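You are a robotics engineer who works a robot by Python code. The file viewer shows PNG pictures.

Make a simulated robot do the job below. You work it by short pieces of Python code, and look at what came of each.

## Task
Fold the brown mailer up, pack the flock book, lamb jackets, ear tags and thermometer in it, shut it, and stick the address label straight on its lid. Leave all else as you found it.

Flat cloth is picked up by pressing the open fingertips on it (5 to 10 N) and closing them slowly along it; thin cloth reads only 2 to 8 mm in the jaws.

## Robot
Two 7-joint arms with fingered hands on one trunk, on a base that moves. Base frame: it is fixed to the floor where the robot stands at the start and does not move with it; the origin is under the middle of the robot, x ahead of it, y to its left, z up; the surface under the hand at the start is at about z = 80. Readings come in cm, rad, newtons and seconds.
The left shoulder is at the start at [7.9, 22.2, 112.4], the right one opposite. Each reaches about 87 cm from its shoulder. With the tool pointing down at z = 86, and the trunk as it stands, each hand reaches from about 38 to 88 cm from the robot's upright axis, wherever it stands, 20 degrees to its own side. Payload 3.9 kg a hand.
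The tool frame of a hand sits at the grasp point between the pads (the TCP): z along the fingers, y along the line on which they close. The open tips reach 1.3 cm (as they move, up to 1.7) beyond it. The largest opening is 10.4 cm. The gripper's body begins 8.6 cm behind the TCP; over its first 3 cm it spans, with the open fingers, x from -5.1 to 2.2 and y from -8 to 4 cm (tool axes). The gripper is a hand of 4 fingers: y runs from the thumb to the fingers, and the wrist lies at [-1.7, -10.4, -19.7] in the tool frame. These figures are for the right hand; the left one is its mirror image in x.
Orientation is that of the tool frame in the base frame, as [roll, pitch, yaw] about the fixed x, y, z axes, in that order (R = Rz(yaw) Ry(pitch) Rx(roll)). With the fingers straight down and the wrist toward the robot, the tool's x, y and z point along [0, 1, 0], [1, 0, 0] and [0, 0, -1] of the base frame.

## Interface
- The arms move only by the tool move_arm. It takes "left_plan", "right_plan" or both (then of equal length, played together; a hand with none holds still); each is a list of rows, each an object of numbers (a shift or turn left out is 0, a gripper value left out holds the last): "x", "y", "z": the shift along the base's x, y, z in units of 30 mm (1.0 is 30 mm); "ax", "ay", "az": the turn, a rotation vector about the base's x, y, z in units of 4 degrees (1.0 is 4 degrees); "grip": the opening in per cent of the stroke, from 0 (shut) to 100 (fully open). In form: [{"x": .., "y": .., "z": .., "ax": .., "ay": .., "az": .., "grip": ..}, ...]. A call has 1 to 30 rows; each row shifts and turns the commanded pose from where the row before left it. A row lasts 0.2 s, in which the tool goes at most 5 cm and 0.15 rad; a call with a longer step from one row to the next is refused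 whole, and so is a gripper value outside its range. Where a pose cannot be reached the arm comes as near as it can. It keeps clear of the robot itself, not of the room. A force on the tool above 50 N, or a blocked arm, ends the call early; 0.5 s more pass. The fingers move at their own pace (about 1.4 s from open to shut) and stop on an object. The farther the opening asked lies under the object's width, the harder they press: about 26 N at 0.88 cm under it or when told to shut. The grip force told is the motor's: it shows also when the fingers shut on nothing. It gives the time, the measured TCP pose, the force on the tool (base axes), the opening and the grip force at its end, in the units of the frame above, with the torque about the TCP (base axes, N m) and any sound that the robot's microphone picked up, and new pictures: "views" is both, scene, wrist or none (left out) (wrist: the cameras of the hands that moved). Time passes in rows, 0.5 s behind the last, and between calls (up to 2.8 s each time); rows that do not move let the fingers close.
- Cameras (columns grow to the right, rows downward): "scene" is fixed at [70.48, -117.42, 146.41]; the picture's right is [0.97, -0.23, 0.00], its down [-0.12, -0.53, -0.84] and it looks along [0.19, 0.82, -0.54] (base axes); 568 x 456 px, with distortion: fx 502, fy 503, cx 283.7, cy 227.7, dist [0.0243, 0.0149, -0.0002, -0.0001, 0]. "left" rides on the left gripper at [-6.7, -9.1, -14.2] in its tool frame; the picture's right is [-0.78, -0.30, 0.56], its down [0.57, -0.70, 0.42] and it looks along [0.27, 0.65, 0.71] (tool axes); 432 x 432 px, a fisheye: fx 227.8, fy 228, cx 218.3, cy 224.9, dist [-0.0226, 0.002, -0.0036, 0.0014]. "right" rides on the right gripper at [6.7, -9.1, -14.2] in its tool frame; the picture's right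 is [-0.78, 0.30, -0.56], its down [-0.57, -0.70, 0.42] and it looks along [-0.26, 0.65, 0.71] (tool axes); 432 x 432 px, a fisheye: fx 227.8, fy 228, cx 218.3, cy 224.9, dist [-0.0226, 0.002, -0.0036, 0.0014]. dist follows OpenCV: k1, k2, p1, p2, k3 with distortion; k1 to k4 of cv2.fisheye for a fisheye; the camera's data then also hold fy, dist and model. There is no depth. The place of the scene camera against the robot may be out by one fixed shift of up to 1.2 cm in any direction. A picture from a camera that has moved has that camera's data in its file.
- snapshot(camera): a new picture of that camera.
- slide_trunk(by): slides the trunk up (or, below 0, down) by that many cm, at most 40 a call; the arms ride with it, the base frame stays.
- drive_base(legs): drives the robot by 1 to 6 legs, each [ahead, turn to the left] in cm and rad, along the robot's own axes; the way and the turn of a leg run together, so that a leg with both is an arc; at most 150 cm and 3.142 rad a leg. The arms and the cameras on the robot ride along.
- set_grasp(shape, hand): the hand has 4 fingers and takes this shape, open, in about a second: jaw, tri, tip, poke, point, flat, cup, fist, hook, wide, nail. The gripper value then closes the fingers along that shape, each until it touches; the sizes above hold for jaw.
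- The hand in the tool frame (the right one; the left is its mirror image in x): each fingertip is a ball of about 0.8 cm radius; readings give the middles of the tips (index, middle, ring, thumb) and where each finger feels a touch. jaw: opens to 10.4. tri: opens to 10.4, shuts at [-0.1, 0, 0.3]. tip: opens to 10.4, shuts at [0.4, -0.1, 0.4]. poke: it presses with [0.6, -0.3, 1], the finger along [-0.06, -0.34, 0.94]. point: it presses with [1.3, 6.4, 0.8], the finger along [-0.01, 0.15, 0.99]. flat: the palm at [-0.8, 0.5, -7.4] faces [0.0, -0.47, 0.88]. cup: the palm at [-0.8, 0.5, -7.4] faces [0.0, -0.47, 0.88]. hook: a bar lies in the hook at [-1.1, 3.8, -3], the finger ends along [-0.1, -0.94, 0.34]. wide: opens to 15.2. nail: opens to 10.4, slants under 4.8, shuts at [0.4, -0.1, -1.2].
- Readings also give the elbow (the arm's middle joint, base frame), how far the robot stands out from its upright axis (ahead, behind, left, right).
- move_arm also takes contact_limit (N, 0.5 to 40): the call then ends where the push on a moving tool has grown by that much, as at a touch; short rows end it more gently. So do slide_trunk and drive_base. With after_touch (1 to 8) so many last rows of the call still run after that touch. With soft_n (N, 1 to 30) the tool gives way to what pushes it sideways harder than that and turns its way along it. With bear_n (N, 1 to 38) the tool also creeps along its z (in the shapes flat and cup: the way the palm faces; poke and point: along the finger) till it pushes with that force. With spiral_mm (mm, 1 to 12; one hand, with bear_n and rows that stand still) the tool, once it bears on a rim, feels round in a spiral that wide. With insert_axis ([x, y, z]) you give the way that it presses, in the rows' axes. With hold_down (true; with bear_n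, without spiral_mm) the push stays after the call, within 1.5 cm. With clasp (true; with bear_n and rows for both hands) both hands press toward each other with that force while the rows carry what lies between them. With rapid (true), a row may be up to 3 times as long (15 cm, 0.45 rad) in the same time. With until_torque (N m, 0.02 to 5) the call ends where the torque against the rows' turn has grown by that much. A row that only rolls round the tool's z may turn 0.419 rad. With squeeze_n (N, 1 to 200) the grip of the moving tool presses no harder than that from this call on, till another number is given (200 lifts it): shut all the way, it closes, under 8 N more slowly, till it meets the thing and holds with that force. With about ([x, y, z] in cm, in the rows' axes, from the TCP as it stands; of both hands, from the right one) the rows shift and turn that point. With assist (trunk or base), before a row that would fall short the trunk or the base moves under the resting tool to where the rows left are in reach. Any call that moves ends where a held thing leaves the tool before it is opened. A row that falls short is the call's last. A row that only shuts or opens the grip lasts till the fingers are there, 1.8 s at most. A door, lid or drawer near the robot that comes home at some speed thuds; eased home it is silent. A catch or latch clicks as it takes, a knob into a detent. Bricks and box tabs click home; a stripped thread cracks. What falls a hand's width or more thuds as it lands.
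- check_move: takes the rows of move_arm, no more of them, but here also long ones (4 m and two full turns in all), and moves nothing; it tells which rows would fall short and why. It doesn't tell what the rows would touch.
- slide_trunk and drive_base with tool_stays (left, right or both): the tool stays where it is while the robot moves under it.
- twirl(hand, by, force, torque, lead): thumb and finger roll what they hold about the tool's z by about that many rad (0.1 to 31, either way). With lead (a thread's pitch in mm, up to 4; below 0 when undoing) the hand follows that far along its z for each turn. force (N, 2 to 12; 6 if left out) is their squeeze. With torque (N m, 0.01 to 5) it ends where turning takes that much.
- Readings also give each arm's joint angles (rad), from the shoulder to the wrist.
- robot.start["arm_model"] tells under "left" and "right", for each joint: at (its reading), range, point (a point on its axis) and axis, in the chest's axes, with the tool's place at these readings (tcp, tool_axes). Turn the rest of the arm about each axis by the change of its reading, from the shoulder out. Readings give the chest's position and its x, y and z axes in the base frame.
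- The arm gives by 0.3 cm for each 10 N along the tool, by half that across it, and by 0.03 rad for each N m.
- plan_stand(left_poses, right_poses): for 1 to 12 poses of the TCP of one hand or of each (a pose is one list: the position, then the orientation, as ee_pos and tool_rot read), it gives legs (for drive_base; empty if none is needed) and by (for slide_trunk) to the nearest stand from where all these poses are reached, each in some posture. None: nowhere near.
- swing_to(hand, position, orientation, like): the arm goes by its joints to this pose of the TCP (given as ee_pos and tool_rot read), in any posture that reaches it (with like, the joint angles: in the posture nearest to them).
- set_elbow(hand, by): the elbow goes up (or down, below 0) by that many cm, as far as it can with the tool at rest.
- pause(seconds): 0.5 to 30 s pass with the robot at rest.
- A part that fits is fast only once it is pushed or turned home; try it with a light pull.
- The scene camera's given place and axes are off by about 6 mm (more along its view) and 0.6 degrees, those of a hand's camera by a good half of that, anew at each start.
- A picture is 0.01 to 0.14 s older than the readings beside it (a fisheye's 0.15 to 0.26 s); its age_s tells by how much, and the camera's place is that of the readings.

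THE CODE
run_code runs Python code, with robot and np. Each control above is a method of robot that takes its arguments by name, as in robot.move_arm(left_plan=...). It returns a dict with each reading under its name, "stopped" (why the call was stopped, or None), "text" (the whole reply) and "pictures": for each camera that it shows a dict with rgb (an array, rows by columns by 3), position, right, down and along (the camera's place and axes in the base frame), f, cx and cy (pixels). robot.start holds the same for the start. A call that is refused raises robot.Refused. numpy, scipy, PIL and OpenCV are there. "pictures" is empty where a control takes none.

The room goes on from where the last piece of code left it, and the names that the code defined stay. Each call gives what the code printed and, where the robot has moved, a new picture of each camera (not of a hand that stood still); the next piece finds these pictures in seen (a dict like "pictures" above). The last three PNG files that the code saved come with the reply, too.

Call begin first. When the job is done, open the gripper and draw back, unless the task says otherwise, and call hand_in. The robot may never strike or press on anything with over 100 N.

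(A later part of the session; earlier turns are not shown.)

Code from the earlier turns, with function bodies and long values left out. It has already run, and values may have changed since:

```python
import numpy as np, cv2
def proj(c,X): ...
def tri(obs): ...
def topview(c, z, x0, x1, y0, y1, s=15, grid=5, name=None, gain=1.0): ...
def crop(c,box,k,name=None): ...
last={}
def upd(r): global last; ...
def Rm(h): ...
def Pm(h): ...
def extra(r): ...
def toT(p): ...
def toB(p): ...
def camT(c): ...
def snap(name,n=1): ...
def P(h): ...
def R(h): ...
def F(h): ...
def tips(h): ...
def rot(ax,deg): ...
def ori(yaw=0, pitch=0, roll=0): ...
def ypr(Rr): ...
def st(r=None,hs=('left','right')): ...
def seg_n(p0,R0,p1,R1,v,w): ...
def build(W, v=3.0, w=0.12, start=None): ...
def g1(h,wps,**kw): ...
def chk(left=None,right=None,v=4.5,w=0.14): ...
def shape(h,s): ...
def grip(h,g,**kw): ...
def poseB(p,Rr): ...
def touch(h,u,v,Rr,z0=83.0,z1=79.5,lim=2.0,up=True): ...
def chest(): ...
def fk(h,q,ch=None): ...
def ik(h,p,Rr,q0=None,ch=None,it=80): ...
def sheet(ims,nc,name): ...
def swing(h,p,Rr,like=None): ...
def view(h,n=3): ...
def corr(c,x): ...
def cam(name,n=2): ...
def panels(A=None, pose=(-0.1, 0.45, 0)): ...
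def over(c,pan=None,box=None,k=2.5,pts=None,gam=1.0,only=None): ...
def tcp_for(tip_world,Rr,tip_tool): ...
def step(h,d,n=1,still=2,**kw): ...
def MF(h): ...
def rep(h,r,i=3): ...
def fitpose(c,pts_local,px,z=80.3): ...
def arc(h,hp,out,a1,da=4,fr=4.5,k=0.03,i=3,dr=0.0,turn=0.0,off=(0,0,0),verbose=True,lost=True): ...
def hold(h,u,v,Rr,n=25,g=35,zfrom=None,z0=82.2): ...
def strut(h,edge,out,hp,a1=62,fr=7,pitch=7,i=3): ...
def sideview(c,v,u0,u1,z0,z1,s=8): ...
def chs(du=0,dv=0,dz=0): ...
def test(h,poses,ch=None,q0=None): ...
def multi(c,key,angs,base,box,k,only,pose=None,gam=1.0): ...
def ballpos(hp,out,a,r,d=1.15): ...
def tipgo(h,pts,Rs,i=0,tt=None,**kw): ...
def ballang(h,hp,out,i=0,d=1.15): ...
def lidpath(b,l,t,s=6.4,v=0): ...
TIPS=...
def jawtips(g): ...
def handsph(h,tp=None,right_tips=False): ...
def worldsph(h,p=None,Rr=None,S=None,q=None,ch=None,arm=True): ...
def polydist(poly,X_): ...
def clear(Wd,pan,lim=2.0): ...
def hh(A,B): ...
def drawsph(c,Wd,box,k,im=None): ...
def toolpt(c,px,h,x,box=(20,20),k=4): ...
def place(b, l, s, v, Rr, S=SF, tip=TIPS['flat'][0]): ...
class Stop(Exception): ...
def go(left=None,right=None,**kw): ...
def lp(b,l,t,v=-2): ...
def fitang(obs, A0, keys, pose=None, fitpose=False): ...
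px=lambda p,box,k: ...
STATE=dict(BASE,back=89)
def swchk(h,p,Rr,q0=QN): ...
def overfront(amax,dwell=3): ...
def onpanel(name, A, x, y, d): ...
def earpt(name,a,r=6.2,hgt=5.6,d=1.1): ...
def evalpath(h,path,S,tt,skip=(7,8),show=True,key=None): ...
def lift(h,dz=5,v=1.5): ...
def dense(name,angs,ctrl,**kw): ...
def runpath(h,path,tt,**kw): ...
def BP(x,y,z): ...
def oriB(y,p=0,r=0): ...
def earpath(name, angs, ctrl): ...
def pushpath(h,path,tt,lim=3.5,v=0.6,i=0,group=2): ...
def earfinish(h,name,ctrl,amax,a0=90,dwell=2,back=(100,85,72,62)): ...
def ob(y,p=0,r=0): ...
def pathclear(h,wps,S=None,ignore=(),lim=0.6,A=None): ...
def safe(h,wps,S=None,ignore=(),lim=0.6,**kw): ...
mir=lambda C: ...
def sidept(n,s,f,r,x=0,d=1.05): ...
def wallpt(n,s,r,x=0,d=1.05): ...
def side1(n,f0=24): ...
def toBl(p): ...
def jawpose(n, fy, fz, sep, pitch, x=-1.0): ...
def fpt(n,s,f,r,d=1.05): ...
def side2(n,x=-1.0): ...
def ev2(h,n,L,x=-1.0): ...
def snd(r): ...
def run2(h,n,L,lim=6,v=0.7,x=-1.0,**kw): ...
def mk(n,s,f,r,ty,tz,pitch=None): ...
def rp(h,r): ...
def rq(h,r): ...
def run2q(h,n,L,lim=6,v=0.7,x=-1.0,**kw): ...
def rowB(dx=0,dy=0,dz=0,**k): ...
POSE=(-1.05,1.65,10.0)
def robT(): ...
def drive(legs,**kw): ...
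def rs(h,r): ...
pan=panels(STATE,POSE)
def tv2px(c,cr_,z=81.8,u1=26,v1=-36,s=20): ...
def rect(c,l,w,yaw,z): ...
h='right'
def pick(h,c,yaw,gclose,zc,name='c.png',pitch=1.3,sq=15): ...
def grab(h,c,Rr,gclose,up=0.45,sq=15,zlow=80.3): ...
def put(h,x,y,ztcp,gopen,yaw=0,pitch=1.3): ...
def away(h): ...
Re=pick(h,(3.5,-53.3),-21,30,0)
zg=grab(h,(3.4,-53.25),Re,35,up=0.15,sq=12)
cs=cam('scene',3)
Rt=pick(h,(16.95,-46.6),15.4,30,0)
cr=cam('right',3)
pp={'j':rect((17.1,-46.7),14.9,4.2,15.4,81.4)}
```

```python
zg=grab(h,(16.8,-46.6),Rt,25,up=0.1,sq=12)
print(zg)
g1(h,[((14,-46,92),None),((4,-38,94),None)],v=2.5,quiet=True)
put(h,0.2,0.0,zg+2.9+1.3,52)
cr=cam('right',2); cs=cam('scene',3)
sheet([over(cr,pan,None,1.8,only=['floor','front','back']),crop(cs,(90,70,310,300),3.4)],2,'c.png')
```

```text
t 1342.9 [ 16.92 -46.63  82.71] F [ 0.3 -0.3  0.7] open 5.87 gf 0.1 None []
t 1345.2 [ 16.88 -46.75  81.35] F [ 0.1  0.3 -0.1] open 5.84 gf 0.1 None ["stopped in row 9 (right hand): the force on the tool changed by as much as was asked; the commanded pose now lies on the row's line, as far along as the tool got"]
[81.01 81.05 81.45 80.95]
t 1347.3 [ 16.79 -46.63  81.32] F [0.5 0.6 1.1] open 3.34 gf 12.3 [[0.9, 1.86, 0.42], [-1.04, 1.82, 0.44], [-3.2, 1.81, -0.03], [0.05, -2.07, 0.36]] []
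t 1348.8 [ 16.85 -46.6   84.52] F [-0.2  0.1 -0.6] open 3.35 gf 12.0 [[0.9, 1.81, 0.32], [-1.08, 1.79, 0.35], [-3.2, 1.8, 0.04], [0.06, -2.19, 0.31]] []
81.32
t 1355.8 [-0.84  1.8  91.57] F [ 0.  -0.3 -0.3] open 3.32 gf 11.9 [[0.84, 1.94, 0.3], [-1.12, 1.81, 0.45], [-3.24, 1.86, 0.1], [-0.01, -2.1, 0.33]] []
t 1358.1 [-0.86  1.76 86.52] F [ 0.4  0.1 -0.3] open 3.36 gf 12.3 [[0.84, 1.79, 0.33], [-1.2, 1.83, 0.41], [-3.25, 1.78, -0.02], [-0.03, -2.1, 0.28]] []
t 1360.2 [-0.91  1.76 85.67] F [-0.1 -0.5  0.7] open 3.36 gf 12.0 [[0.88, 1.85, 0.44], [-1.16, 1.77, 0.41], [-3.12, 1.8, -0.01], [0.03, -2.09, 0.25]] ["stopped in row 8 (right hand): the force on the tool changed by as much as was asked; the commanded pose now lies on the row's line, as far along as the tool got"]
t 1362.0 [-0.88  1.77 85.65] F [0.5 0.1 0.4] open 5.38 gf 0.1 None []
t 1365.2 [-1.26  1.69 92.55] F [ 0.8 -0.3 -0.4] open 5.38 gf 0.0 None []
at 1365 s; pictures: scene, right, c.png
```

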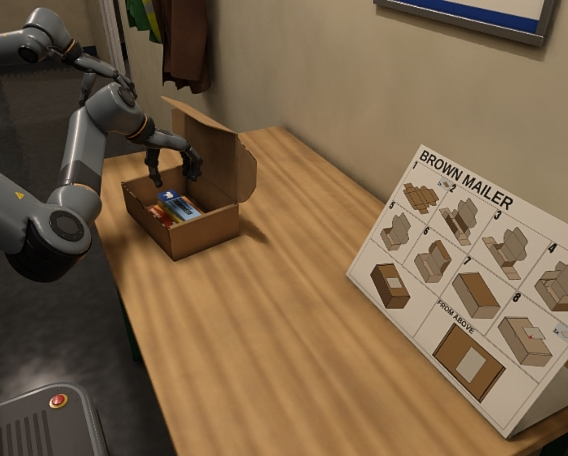

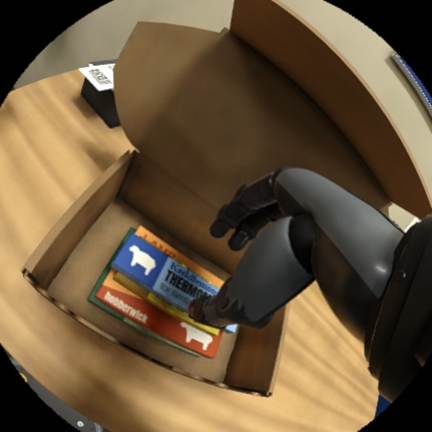

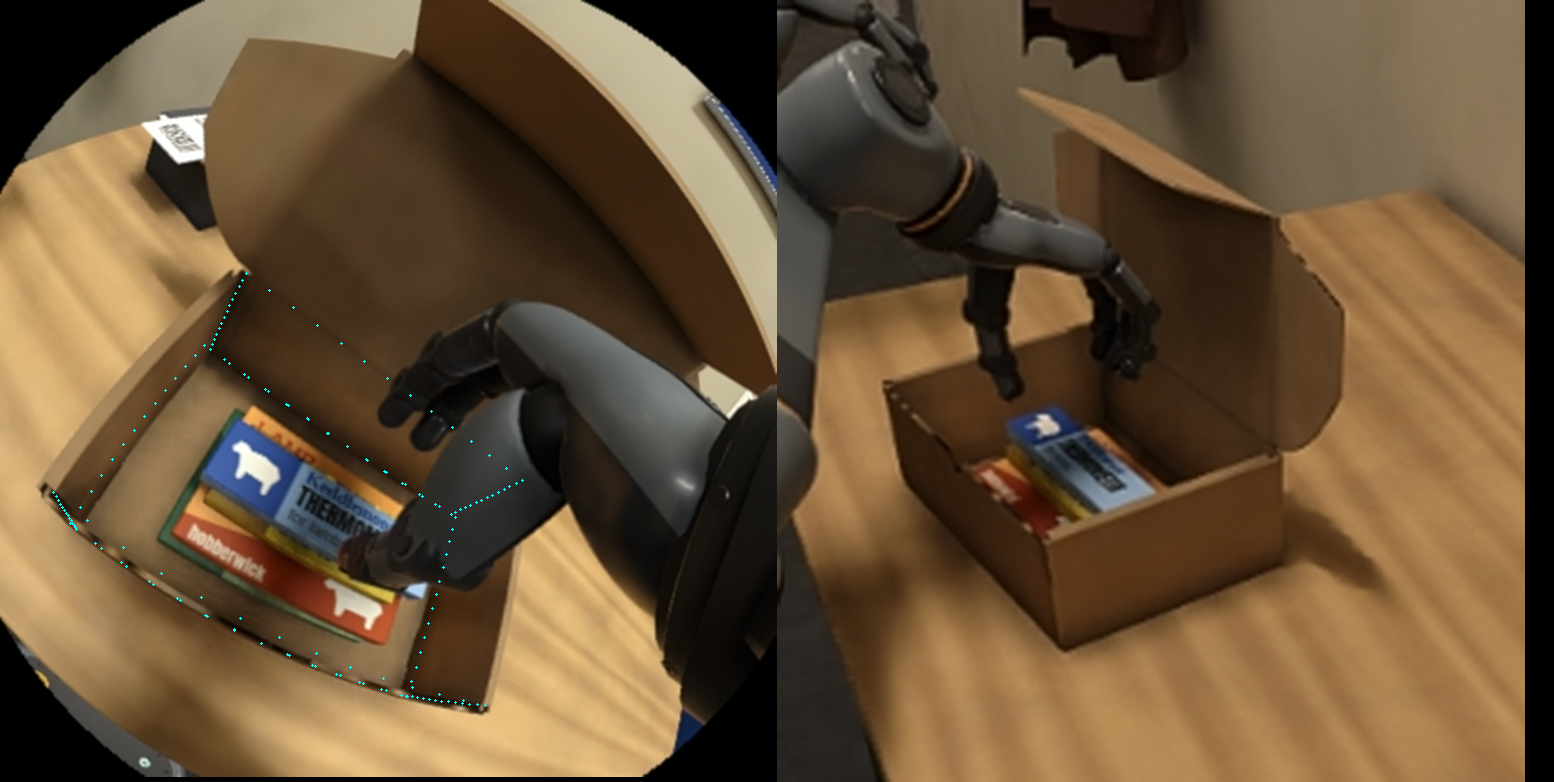

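```python
STATE.update(dL=0,dR=0)
TP=np.array(TIPS['point']); ptr=TP[0].copy(); ptl=TP[0]*[-1,1,1]
Spl=handsph('left',TP,right_tips=True); Spr=handsph('right',TP,right_tips=True)
def dustpath(n,yaw0=-90,yaw1=-75,pitch=42,xl=7.0,r=5.4,top=108):
    sg=1 if n=='L' else -1; out=[]
    for a in [0,10,20,30,40,50,60,70,80,90,100,top]:
        A=dict(STATE,**{'d'+n:a})
        yw=sg*(yaw0+(yaw1-yaw0)*min(1,a/90))
        out.append(({'d'+n:a},onpanel('d'+n,A,16.5+xl,sg*(11.65+r),1.05),tuple(np.round(oriB(yw,pitch),1).tolist())))
    return out
for yw0,pi in ((-90,42),(-80,42),(-85,30)):
    print(yw0,pi); evalpath('left',dustpath('L',yw0,-65,pi)[::2],Spl,ptl);
```

```text
-90 42
{'dL': 0} [ 6.1 20.2 95.3] (-80.0, 42.0, 0.0) ik 0.0 0 [ 0.6  0.6 -0.   0.9  1.9 -1.6 -1.6] {'dL': (-0.2, 6)} hh 15.2
{'dL': 20} [ 4.2 19.9 95.4] (-74.4, 42.0, 0.0) ik 0.0 0 [ 0.4  0.6  0.1  1.2  1.9 -1.5 -1.4] {'dL': (0.2, 6)} hh 14.7
{'dL': 40} [ 2.6 18.9 95.6] (-68.9, 42.0, 0.0) ik 0.0 0 [ 0.2  0.5  0.1  1.5  1.8 -1.4 -1.3] {'dL': (0.6, 6)} hh 13.7
{'dL': 60} [ 1.4 17.4 95.7] (-63.3, 42.0, 0.0) ik 0.0 0 [ 0.1  0.5  0.1  1.7  1.8 -1.2 -1.2] {'dL': (1.0, 6)} hh 12.3
{'dL': 80} [ 0.8 15.6 95.8] (-57.8, 42.0, 0.0) ik 0.0 0 [-0.   0.4  0.1  1.8  1.7 -1.1 -1.2] {'dL': (1.3, 6)} hh 10.7
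{'dL': 100} [ 0.8 13.7 95.8] (-55.0, 42.0, 0.0) ik 0.0 0 [-0.1  0.4  0.   1.9  1.6 -1.  -1.1] {} hh 8.8
-80 42
{'dL': 0} [ 6.1 20.2 95.3] (-70.0, 42.0, 0.0) ik 0.0 0 [ 0.4  0.5  0.1  1.2  1.8 -1.4 -1.4] {'dL': (-0.6, 5)} hh 15.2
{'dL': 20} [ 4.2 19.9 95.4] (-66.7, 42.0, 0.0) ik 0.0 0 [ 0.3  0.5  0.1  1.4  1.8 -1.3 -1.3] {'dL': (0.0, 6)} hh 14.7
{'dL': 40} [ 2.6 18.9 95.6] (-63.3, 42.0, 0.0) ik 0.0 0 [ 0.1  0.5  0.1  1.6  1.8 -1.3 -1.3] {'dL': (0.5, 6)} hh 13.7
{'dL': 60} [ 1.4 17.4 95.7] (-60.0, 42.0, 0.0) ik 0.0 0 [ 0.   0.5  0.1  1.7  1.7 -1.2 -1.2] {'dL': (0.9, 6)} hh 12.3
{'dL': 80} [ 0.8 15.6 95.8] (-56.7, 42.0, 0.0) ik 0.0 0 [-0.   0.4  0.1  1.8  1.6 -1.1 -1.2] {'dL': (1.3, 6)} hh 10.7
{'dL': 100} [ 0.8 13.7 95.8] (-55.0, 42.0, 0.0) ik 0.0 0 [-0.1  0.4  0.   1.9  1.6 -1.  -1.1] {} hh 8.8
-85 30
{'dL': 0} [ 6.1 20.2 95.3] (-75.0, 30.0, 0.0) ik 0.0 0 [ 0.5  0.7 -0.1  1.3  1.8 -1.4 -1.3] {'dL': (-0.5, 5)} hh 15.2
{'dL': 20} [ 4.2 19.9 95.4] (-70.6, 30.0, 0.0) ik 0.0 0 [ 0.3  0.7 -0.   1.5  1.8 -1.3 -1.2] {'dL': (0.0, 6)} hh 14.7
{'dL': 40} [ 2.6 18.9 95.6] (-66.1, 30.0, 0.0) ik 0.0 0 [ 0.2  0.7 -0.   1.7  1.7 -1.2 -1.1] {'dL': (0.4, 6)} hh 13.7
{'dL': 60} [ 1.4 17.4 95.7] (-61.7, 30.0, 0.0) ik 0.0 0 [ 0.1  0.7 -0.   1.8  1.6 -1.1 -1. ] {'dL': (0.7, 6)} hh 12.3
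{'dL': 80} [ 0.8 15.6 95.8] (-57.2, 30.0, 0.0) ik 0.0 0 [ 0.   0.6 -0.   2.   1.5 -1.  -0.9] {'dL': (1.0, 6)} hh 10.7
{'dL': 100} [ 0.8 13.7 95.8] (-55.0, 30.0, 0.0) ik 0.0 0 [-0.   0.6 -0.1  2.   1.4 -0.9 -0.8] {'dL': (1.2, 6)} hh 8.8
at 1365 s; pictures: none, as the robot has not moved
```

```python
def holdfront(h,y,n=14):
    grip(h,30,squeeze_n=200)
    safe(h,[(BP(-8.25,y,92.5),ob(0,0))],v=2.0)
    r=g1(h,[(BP(-8.25,y,86.0),ob(0,0))],v=0.8,quiet=True,contact_limit=3); rq(h,r)
    if r['stopped']: raise Stop('front')
    r=upd(robot.move_arm(**{h+'_plan':[{'grip':0.}]+[{}]*2},squeeze_n=30)); rq(h,r)
    r=upd(robot.move_arm(**{h+'_plan':[{}]*8},bear_n=n,hold_down=True)); rq(h,r)
holdfront('right',-3)
shape('left','point'); print(last['left_fingertips'])
pl=dustpath('L',-85,-65,42)
Rr=ori(*pl[0][2])
wps=[(tcp_for(BP(4,30,98),Rr,ptl),Rr),(tcp_for(BP(12.5,24,96.5),Rr,ptl),Rr),(tcp_for(BP(12.0,17.2,95.3),Rr,ptl),Rr)]
print(pathclear('left',wps))
safe('left',wps,v=2.0)
st()
cs=cam('scene',3); cl=cam('left',2); cr=cam('right',2)
pan=panels(STATE,POSE)
sheet([over(cl,pan,None,1.8,only=['dL','lid','sL']),over(cr,pan,None,1.8,only=['dL','lid','front'])],2,'c.png')
```

```text
t 1371.1 tcp [-8.24 -3.18 85.87] idx [-6.  -2.2 85.5] th [-10.6  -3.2  85.5] F [-0.7  1.3  0.6] open 3.15 gf 0.1 None []
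t 1373.1 tcp [-8.23 -3.14 85.84] idx [-7.7 -2.5 85.3] th [-9.2 -3.1 85.7] F [ 0.2  1.2 -0.6] open 0.0 gf 26.2 [[0.72, -0.03, 0.36], [-1.11, 0.02, 0.22], [-3.0, 0.0, 0.07], [-0.05, -0.32, 0.17]] []
t 1374.8 tcp [-8.04 -3.13 85.78] idx [-7.7 -2.4 85.4] th [-9.  -3.1 85.6] F [-2.   0.5 14.3] open 0.0 gf 25.7 [[0.74, -0.02, 0.4], [-1.13, 0.04, 0.34], [-3.06, -0.13, 0.08], [-0.02, -0.25, 0.21]] []
[[-1.34, 6.71, -0.21], [1.09, -0.87, -5.01], [2.96, -0.98, -5.9], [-2.04, 3.32, -2.8]]
(np.True_, {'dL': (1.2, 5, 24), 'PRINTER': (4.4, 25, 24)}, 23.6, np.float64(0.0))
  left [ 7.88 25.72 90.97] ypr [-75.1  42.    0.2] F [-0.2  0.1  0.3] open 9.6 gf 0.3 point
  right [-8.42 -2.85 85.77] ypr [10.1  0.7  0. ] F [-1.4 -0.2 12.9] open 0.0 gf 25.8 jaw
at 1382 s; pictures: scene, right, left, c.png
```

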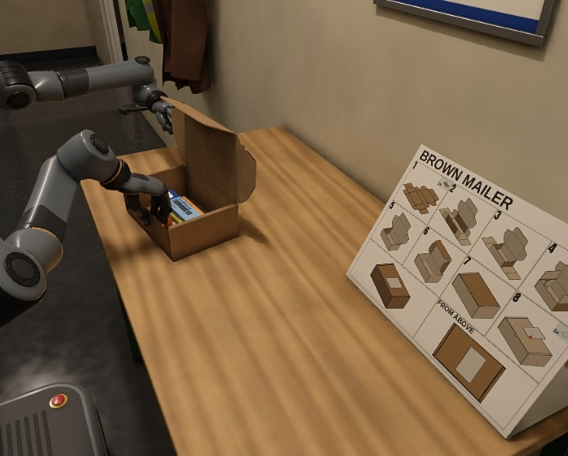

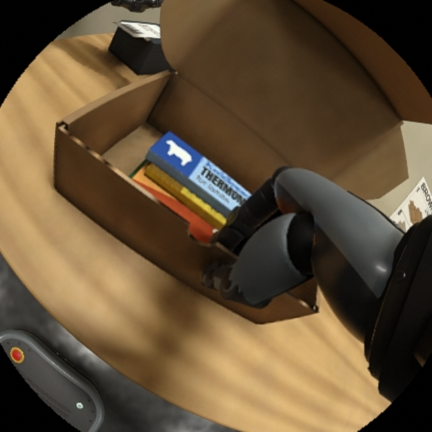

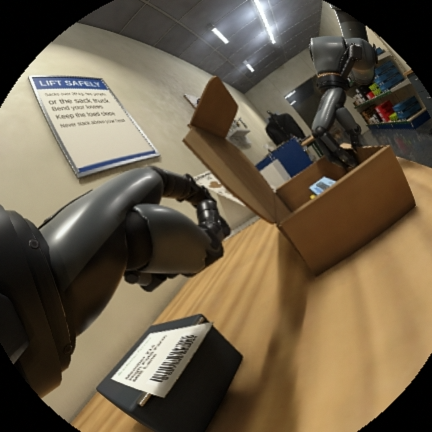

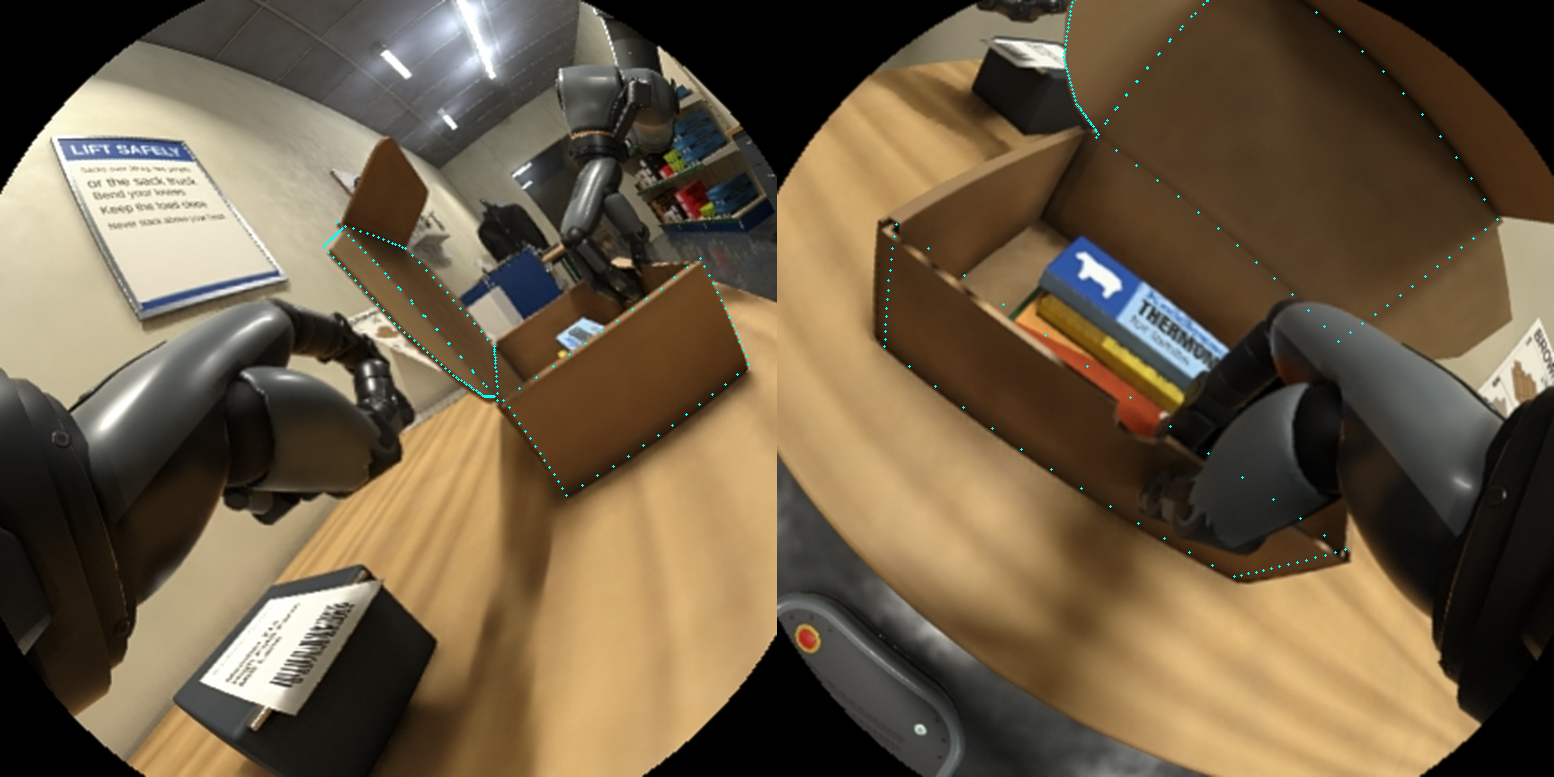

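```python
ok=pushpath('left',pl[:7],ptl,lim=5,v=0.6,i=0,group=2)
cs=cam('scene',3); cl=cam('left',2); cr=cam('right',2)
pan=panels(dict(STATE,dL=60),POSE)
sheet([over(cl,pan,None,1.8,only=['dL','lid','tuck']),over(cs,pan,(110,80,310,300),3.5,only=['dL','lid','tuck','sR'])],2,'c.png')
```

```text
a {'dL': 10} tip [ 5.15 20.14 95.22] F [-0.8 -0.1  0.3] None []
  a {'dL': 30} tip [ 3.3  19.66 95.51] F [0.8 0.6 0.1] [[-2.1, 5.84, -1.83], None, None, None] []
  a {'dL': 50} tip [ 1.94 18.45 95.35] F [ 1.3  3.1 -0.4] [[-1.88, 6.07, 0.07], None, None, None] []
  a {'dL': 60} tip [ 1.52 17.48 95.72] F [ 2.1  3.7 -0.2] [[-1.75, 6.79, 0.34], None, None, None] []
at 1388 s; pictures: scene, left, c.png
```

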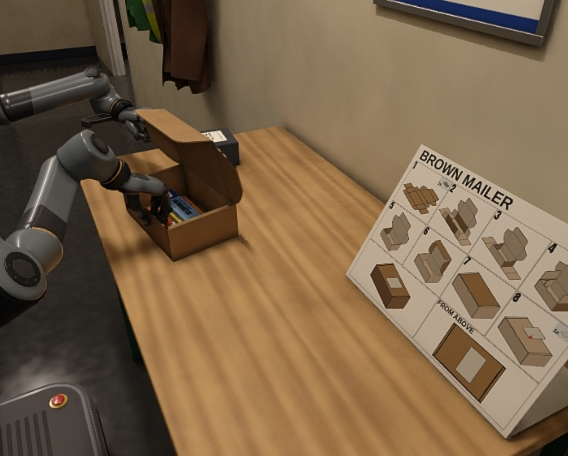

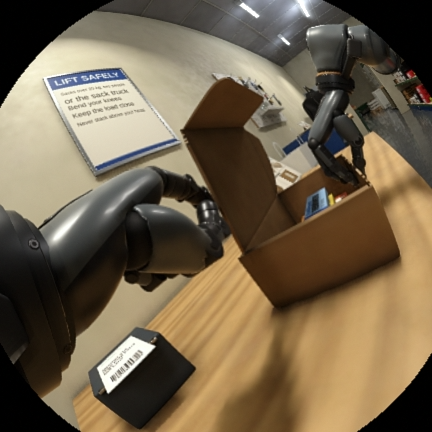

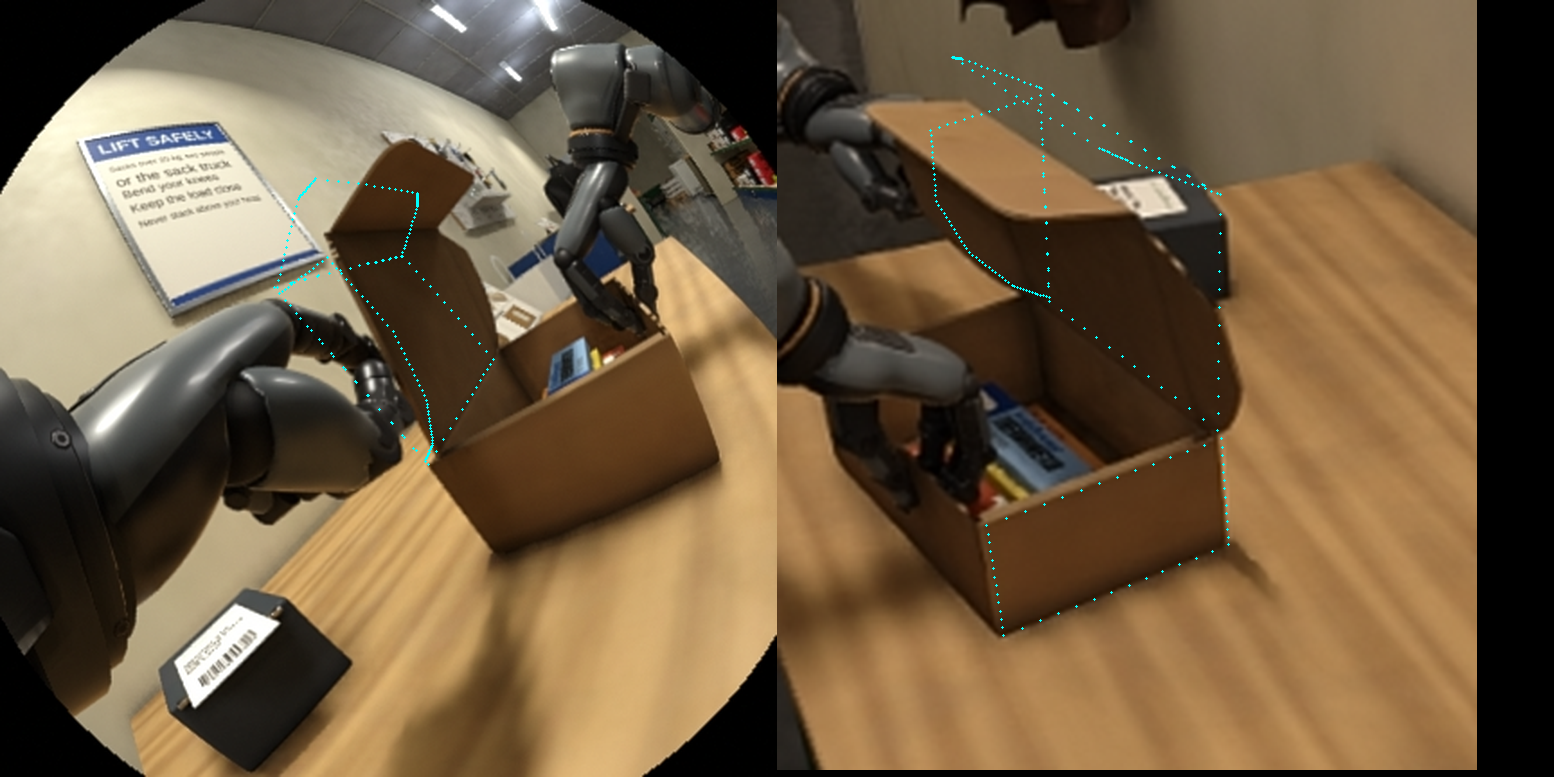

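```python
from scipy.optimize import least_squares
def fitA(obs,A0,keys,pose=None):
    pose=pose or POSE
    def f(x):
        A=dict(A0,**dict(zip(keys,x))); pn=panels(A,pose)
        return np.concatenate([proj(c,pn[k][i])-np.array(uv) for c,k,i,uv in obs])
    s=least_squares(f,[A0.get(k,0) for k in keys]); print(dict(zip(keys,s.x.round(1))),s.fun.round(1)); return dict(A0,**dict(zip(keys,s.x)))
B=(110,80,310,300)
obs=[(cs,'lid',1,px((358,213),B,3.5)),(cs,'lid',2,px((191,101),B,3.5)),(cl,'lid',2,px((328,232),(0,0),1.8)),(cl,'lid',1,px((437,230),(0,0),1.8))]
A=fitA(obs,dict(STATE,back=89,lid=25),['lid'])
print(toBl(tips('left')[0]))
ims=[]
for d in (20,30,40):
    ims.append(over(cl,panels(dict(A,dL=d),POSE),(150,100,290,280),3.6,only=['dL'],gam=0.7))
sheet(ims,3,'c.png')
# which flap angle puts the face on the finger
t=tips('left')[0]
for d in range(10,60,5):
    panels(dict(A,dL=d),POSE); M=panels.M['dL']; q=np.linalg.inv(M)@np.r_[t,1]; print(d,(q[:3]-[16.5,11.65,0]).round(2))
```

```text
{'lid': np.float64(15.3)} [ 1.6  3.4 -0.5  2.9 -0.4  3.3  1.6 -0.2]
[ 5.28 15.14 95.72]
10 [7.87 3.66 0.63]
15 [7.87 3.7  0.31]
20 [ 7.87  3.71 -0.02]
25 [ 7.87  3.7  -0.34]
30 [ 7.87  3.65 -0.66]
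35 [ 7.87  3.58 -0.98]
40 [ 7.87  3.48 -1.29]
45 [ 7.87  3.36 -1.59]
50 [ 7.87  3.21 -1.87]
55 [ 7.87  3.03 -2.14]
at 1388 s; pictures: c.png
```

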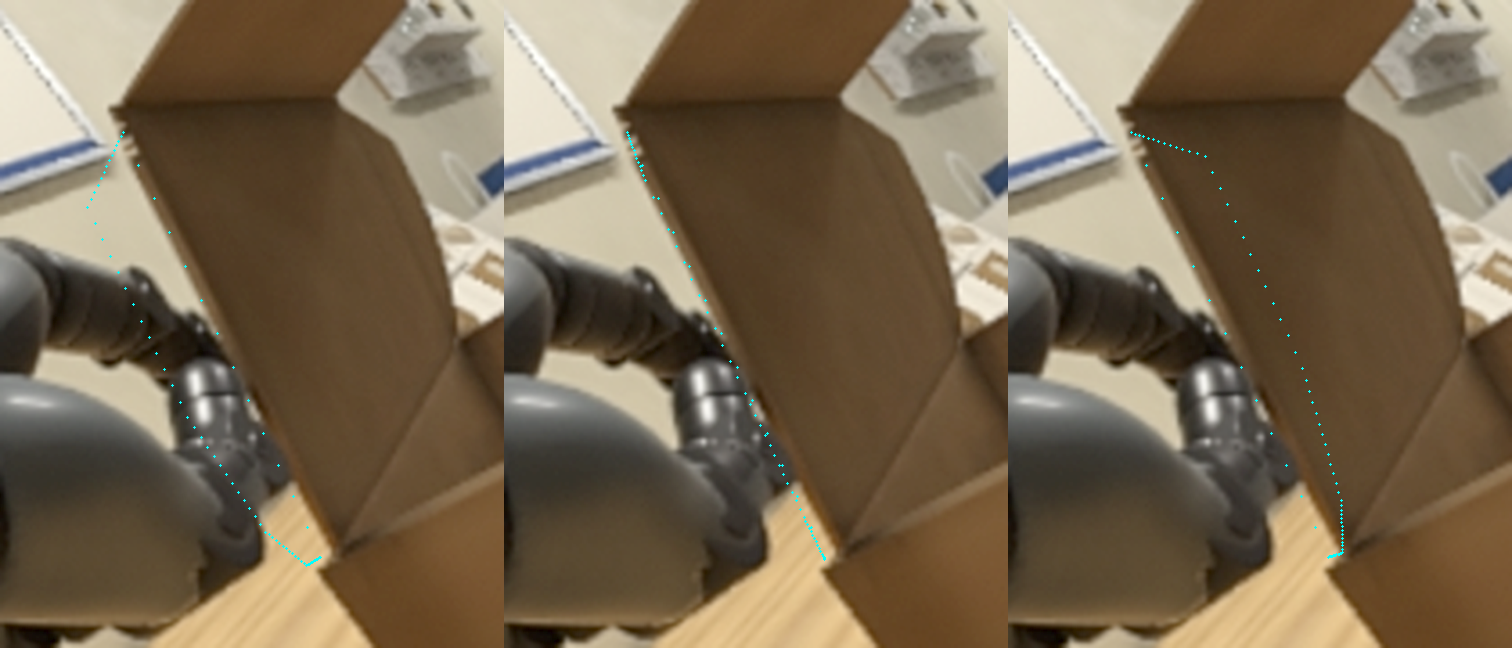

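```python
def dp(n,L,pitch=42):
    sg=1 if n=='L' else -1; out=[]
    for a,lid,xl,r,yw in L:
        A=dict(STATE,back=89.5,lid=lid,**{'d'+n:a})
        out.append(({'d'+n:a,'lid':lid,'back':89.5},onpanel('d'+n,A,16.5+xl,sg*(11.65+r),1.0),tuple(np.round(oriB(sg*yw,pitch),1).tolist())))
    return out
pl2=dp('L',[(36,16,8,4.5,-72),(40,16,8,5.3,-72),(46,16,8,5.8,-72),(55,16,8,5.9,-72),(65,15,8,5.9,-70),(75,14,8,5.9,-70)])
evalpath('left',pl2,Spl,ptl);
ok=pushpath('left',pl2,ptl,lim=5,v=0.5,i=0,group=2)
cs=cam('scene',3); cl=cam('left',2); cr=cam('right',2)
pan=panels(dict(STATE,back=89.5,lid=14,dL=75),POSE)
sheet([over(cl,pan,None,1.8,only=['dL','lid','tuck']),over(cs,pan,(110,80,310,300),3.5,only=['dL','lid','tuck','sR'])],2,'c.png')
over(cr,pan,None,2,only=['dL','lid']).save('a.png')
```

```text
{'dL': 36, 'lid': 16, 'back': 89.5} [ 0.5 18.  95.6] (-62.0, 42.0, 0.0) ik 0.0 0 [ 0.1  0.5  0.1  1.7  1.8 -1.2 -1.2] {'dL': (0.8, 6)} hh 18.2
{'dL': 40, 'lid': 16, 'back': 89.5} [-0.3 18.3 95.4] (-62.0, 42.0, 0.0) ik 0.0 0 [ 0.   0.5  0.1  1.7  1.8 -1.2 -1.2] {'dL': (0.9, 6)} hh 18.2
{'dL': 46, 'lid': 16, 'back': 89.5} [-1.1 18.2 95.2] (-62.0, 42.0, 0.0) ik 0.0 0 [ 0.   0.5  0.2  1.8  1.8 -1.2 -1.2] {'dL': (1.0, 6)} hh 17.9
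{'dL': 55, 'lid': 16, 'back': 89.5} [-1.8 17.5 94.9] (-62.0, 42.0, 0.0) ik 0.0 0 [-0.   0.5  0.1  1.8  1.8 -1.2 -1.2] {'dL': (1.2, 6)} hh 17.1
{'dL': 65, 'lid': 15, 'back': 89.5} [-2.1 16.6 94.9] (-60.0, 42.0, 0.0) ik 0.0 0 [-0.1  0.5  0.1  1.8  1.7 -1.2 -1.2] {'dL': (1.3, 6)} hh 16.2
{'dL': 75, 'lid': 14, 'back': 89.5} [-2.3 15.6 94.9] (-60.0, 42.0, 0.0) ik 0.0 0 [-0.1  0.4  0.1  1.9  1.7 -1.1 -1.2] {'dL': (1.4, 6)} hh 15.2
  a {'dL': 40, 'lid': 16, 'back': 89.5} tip [-0.52 18.14 95.62] F [ 2.5 -0.1  0.7] [[-1.8, 6.77, 0.4], None, None, None] []
  a {'dL': 55, 'lid': 16, 'back': 89.5} tip [-2.08 17.72 94.9 ] F [3.4 3.6 2. ] [[-1.78, 6.78, 0.58], None, None, None] []
  a {'dL': 75, 'lid': 14, 'back': 89.5} tip [-2.4  15.93 94.72] F [0.8 2.5 0.6] [[-1.82, 6.82, 0.61], None, None, None] []
at 1392 s; pictures: scene, left, c.png, a.png
```

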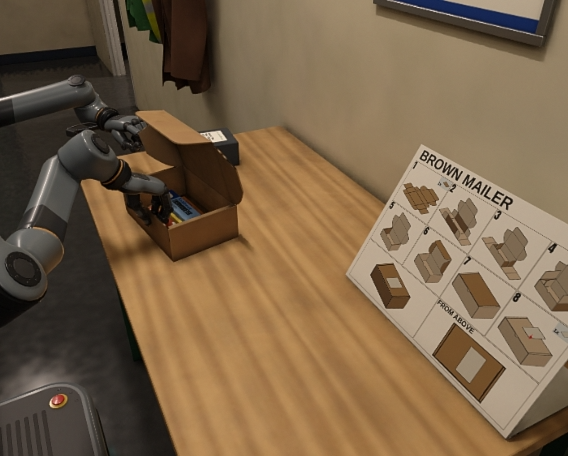

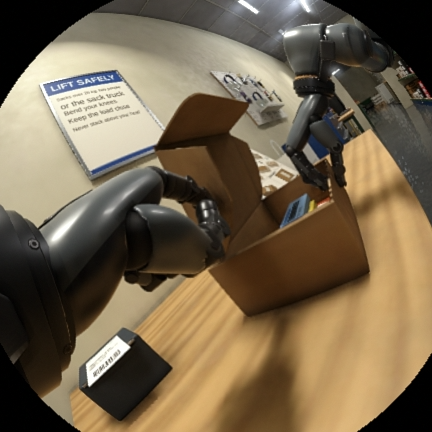

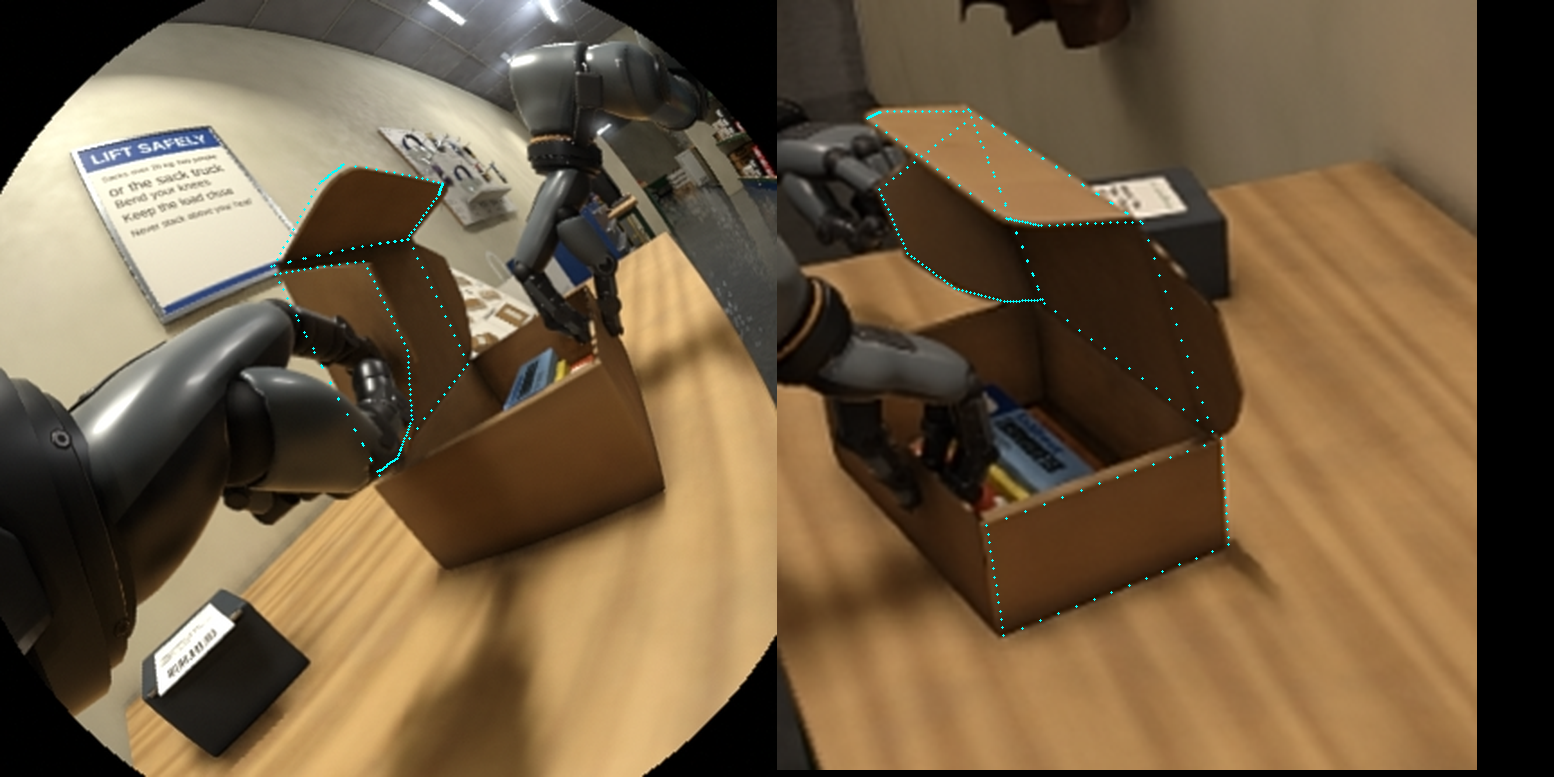

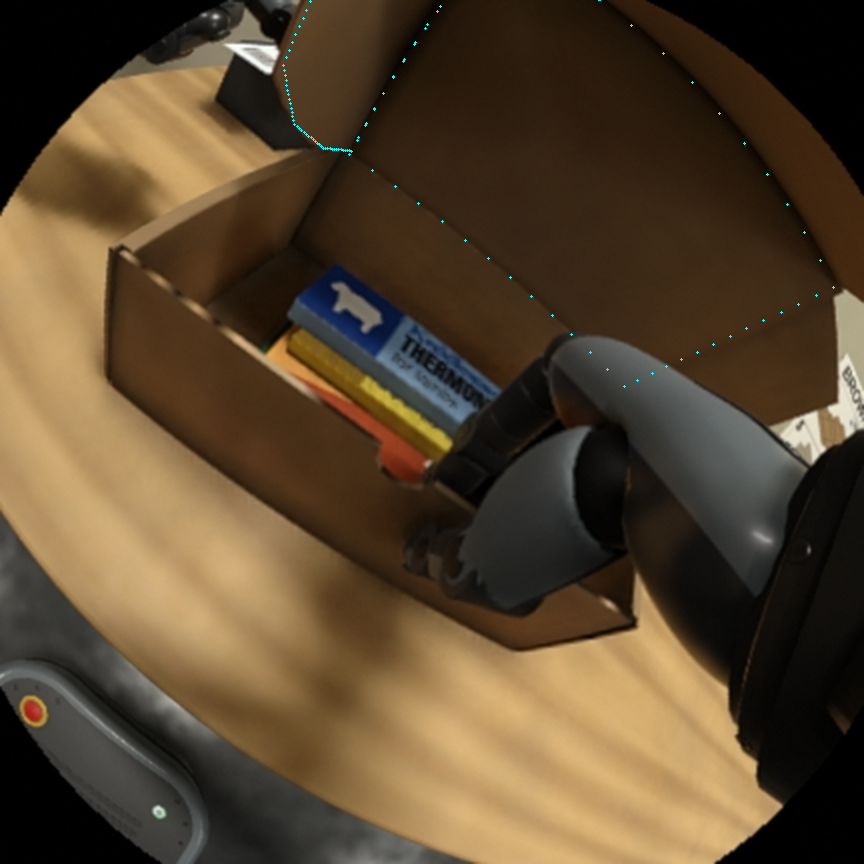

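```python
pl3=dp('L',[(84,13,8,5.7,-70),(92,12,8,5.6,-70),(100,11,8,5.5,-70),(108,10,8,5.5,-70)])
ok=pushpath('left',pl3,ptl,lim=5,v=0.5,i=0,group=2)
cl=cam('left',2); cr=cam('right',2)
pan=panels(dict(STATE,back=89.5,lid=10,dL=108),POSE)
im1=over(cr,pan,(90,0,270,150),4,only=['dL','lid'],gam=0.7)
if ok:
    upd(robot.pause(seconds=8))
    pl4=dp('L',[(100,10,8,5.5,-70),(90,10,8,5.5,-70),(78,10,8,5.6,-70),(66,10,8,5.8,-70)])
    ok=pushpath('left',pl4,ptl,lim=5,v=0.6,i=0,group=1)
cs=cam('scene',3); cl=cam('left',2); cr=cam('right',2)
pan=panels(dict(STATE,back=88,lid=6,dL=88),POSE)
sheet([over(cl,pan,None,1.8,only=['dL','lid','tuck']),over(cs,pan,(110,80,310,300),3.5,only=['dL','lid','tuck','sR'])],2,'c.png')
sheet([im1,over(cr,pan,(90,0,270,150),4,only=['dL','lid'],gam=0.7)],2,'a.png')
```

```text
a {'dL': 92, 'lid': 12, 'back': 89.5} tip [-2.09 13.95 94.94] F [ 0.4  1.  -0.3] [[-1.82, 6.84, 0.58], None, None, None] []
  a {'dL': 108, 'lid': 10, 'back': 89.5} tip [-1.32 12.73 95.13] F [-0.   1.6  0. ] [[-1.01, 6.97, 0.63], None, None, None] []
  a {'dL': 100, 'lid': 10, 'back': 89.5} tip [-1.62 13.38 95.33] F [ 0.1  0.7 -0.8] [[-1.81, 7.04, 0.68], None, None, None] []
  a {'dL': 90, 'lid': 10, 'back': 89.5} tip [-1.59 14.24 95.21] F [ 0.1 -0.5  0. ] [[-1.74, 6.78, 0.6], None, None, None] []
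  a {'dL': 78, 'lid': 10, 'back': 89.5} tip [-1.82 15.55 95.24] F [-0.  -0.5 -0.7] None []
  a {'dL': 66, 'lid': 10, 'back': 89.5} tip [-1.6  16.52 95.21] F [-0.3 -0.8  0.1] None []
at 1406 s; pictures: scene, left, c.png, a.png
```

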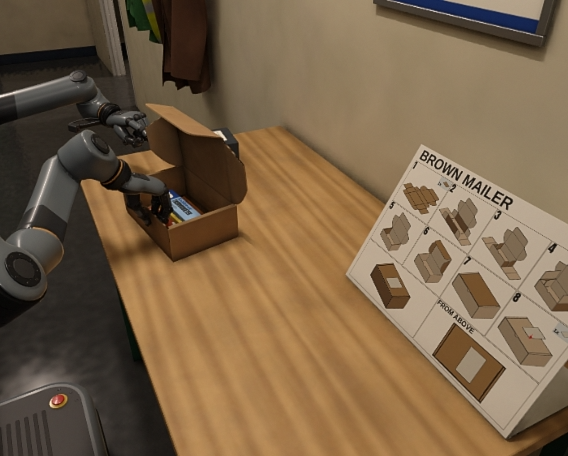

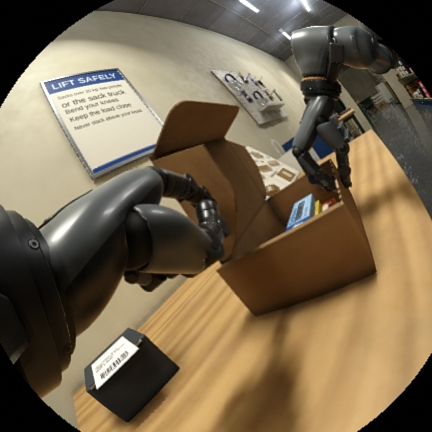

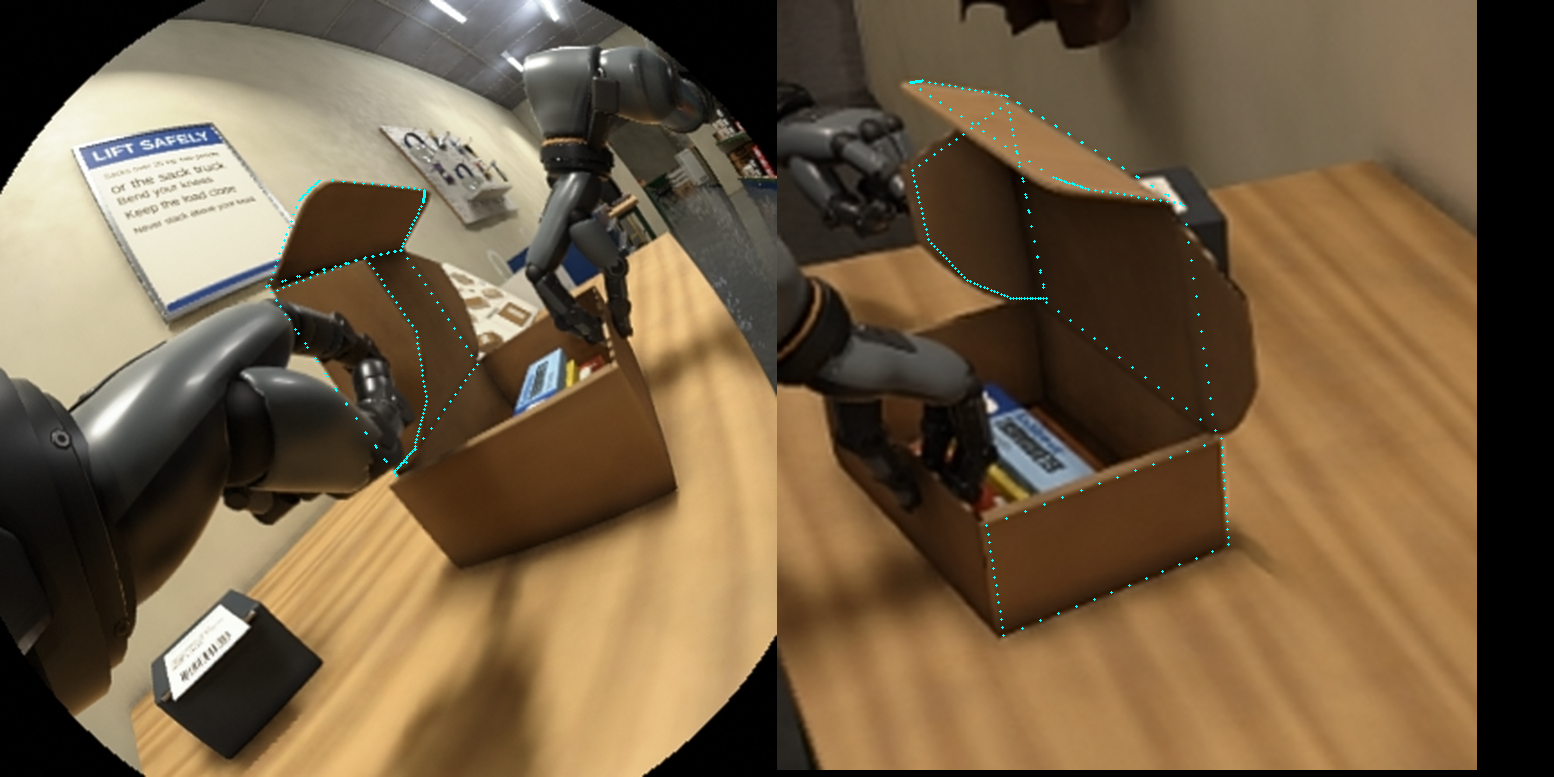

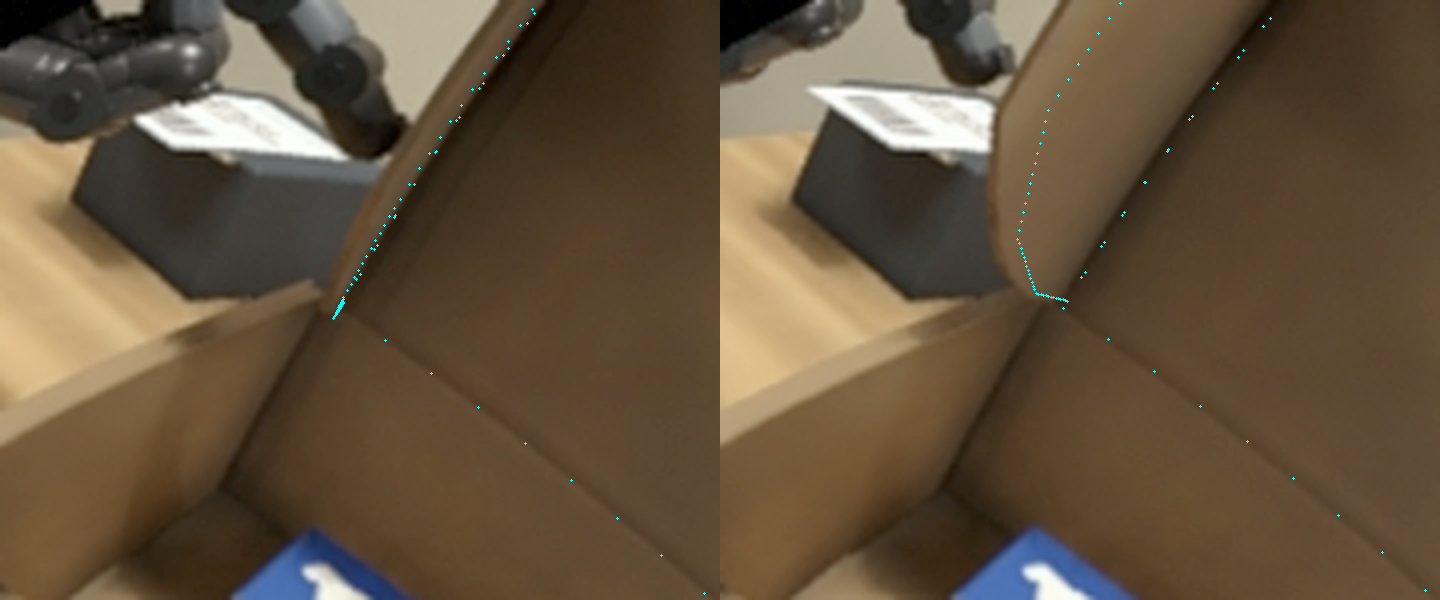

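```python
def dp2(n,L,pitch=42,back=88):
    sg=1 if n=='L' else -1; out=[]
    for a,lid,xl,r,yw in L:
        A=dict(STATE,back=back,lid=lid,**{'d'+n:a})
        out.append(({'d'+n:a,'lid':lid,'back':back},onpanel('d'+n,A,16.5+xl,sg*(11.65+r),1.0),tuple(np.round(oriB(sg*yw,pitch),1).tolist())))
    return out
pl3=dp2('L',[(80,7.5,8.3,5.6,-70),(95,7.5,8.3,5.6,-70),(108,7,8.3,5.5,-70),(114,6.5,8.3,5.5,-70),(120,6,8.3,5.5,-70)])
evalpath('left',pl3[-1:],Spl,ptl)
ok=pushpath('left',pl3,ptl,lim=5,v=0.5,i=0,group=2)
cr=cam('right',2)
pan=panels(dict(STATE,back=88,lid=6,dL=120),POSE)
im1=over(cr,pan,(90,0,270,150),4,only=['dL','lid'],gam=0.7)
if ok:
    upd(robot.pause(seconds=8))
    pl4=dp2('L',[(110,6,8.3,5.5,-70),(100,6,8.3,5.5,-70),(95,6,8.3,5.5,-70),(90,6,8.3,5.5,-70),(85,6,8.3,5.5,-70),(70,6,8.3,5.8,-70)])
    ok=pushpath('left',pl4,ptl,lim=5,v=0.6,i=0,group=1)
cs=cam('scene',3); cl=cam('left',2); cr=cam('right',2)
pan=panels(dict(STATE,back=88,lid=6,dL=90),POSE)
sheet([over(cl,pan,None,1.8,only=['dL','lid','tuck']),over(cs,pan,(110,80,310,300),3.5,only=['dL','lid','tuck','sR'])],2,'c.png')
sheet([im1,over(cr,pan,(90,0,270,150),4,only=['dL','lid'],gam=0.7)],2,'a.png')
```

```text
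{'dL': 120, 'lid': 6, 'back': 88} [ 0.1 11.6 96.3] (-60.0, 42.0, 0.0) ik 0.0 0 [-0.   0.5  0.   1.9  1.6 -1.  -1.1] {'dL': (1.4, 6)} hh 12.1
  a {'dL': 95, 'lid': 7.5, 'back': 88} tip [-1.13 14.12 96.25] F [-0.7 -0.3  0. ] [[-1.78, 6.86, 0.57], None, None, None] []
  a {'dL': 114, 'lid': 6.5, 'back': 88} tip [-0.19 12.14 96.03] F [1.2 2.  0.9] [[-0.84, 7.03, 0.53], None, None, None] []
  a {'dL': 120, 'lid': 6, 'back': 88} tip [-0.04 11.8  96.44] F [-0.9  3.   0.6] [[-0.89, 6.89, 0.66], None, None, None] []
  a {'dL': 110, 'lid': 6, 'back': 88} tip [-0.54 12.6  96.07] F [-0.8  1.4  0.1] [[-0.88, 6.91, 0.67], None, None, None] []
  a {'dL': 100, 'lid': 6, 'back': 88} tip [-0.62 13.52 96.15] F [ 0.2 -0.   0.1] None []
  a {'dL': 95, 'lid': 6, 'back': 88} tip [-0.62 13.83 96.22] F [-0.3 -0.9  0.4] None []
  a {'dL': 90, 'lid': 6, 'back': 88} tip [-0.97 14.48 96.27] F [ 0.2 -0.  -0.4] None []
  a {'dL': 85, 'lid': 6, 'back': 88} tip [-0.71 14.81 96.13] F [0.4 0.2 0.5] None []
  a {'dL': 70, 'lid': 6, 'back': 88} tip [-0.77 16.52 96.21] F [ 0.8 -0.4 -0.6] None []
at 1423 s; pictures: scene, left, c.png, a.png
```

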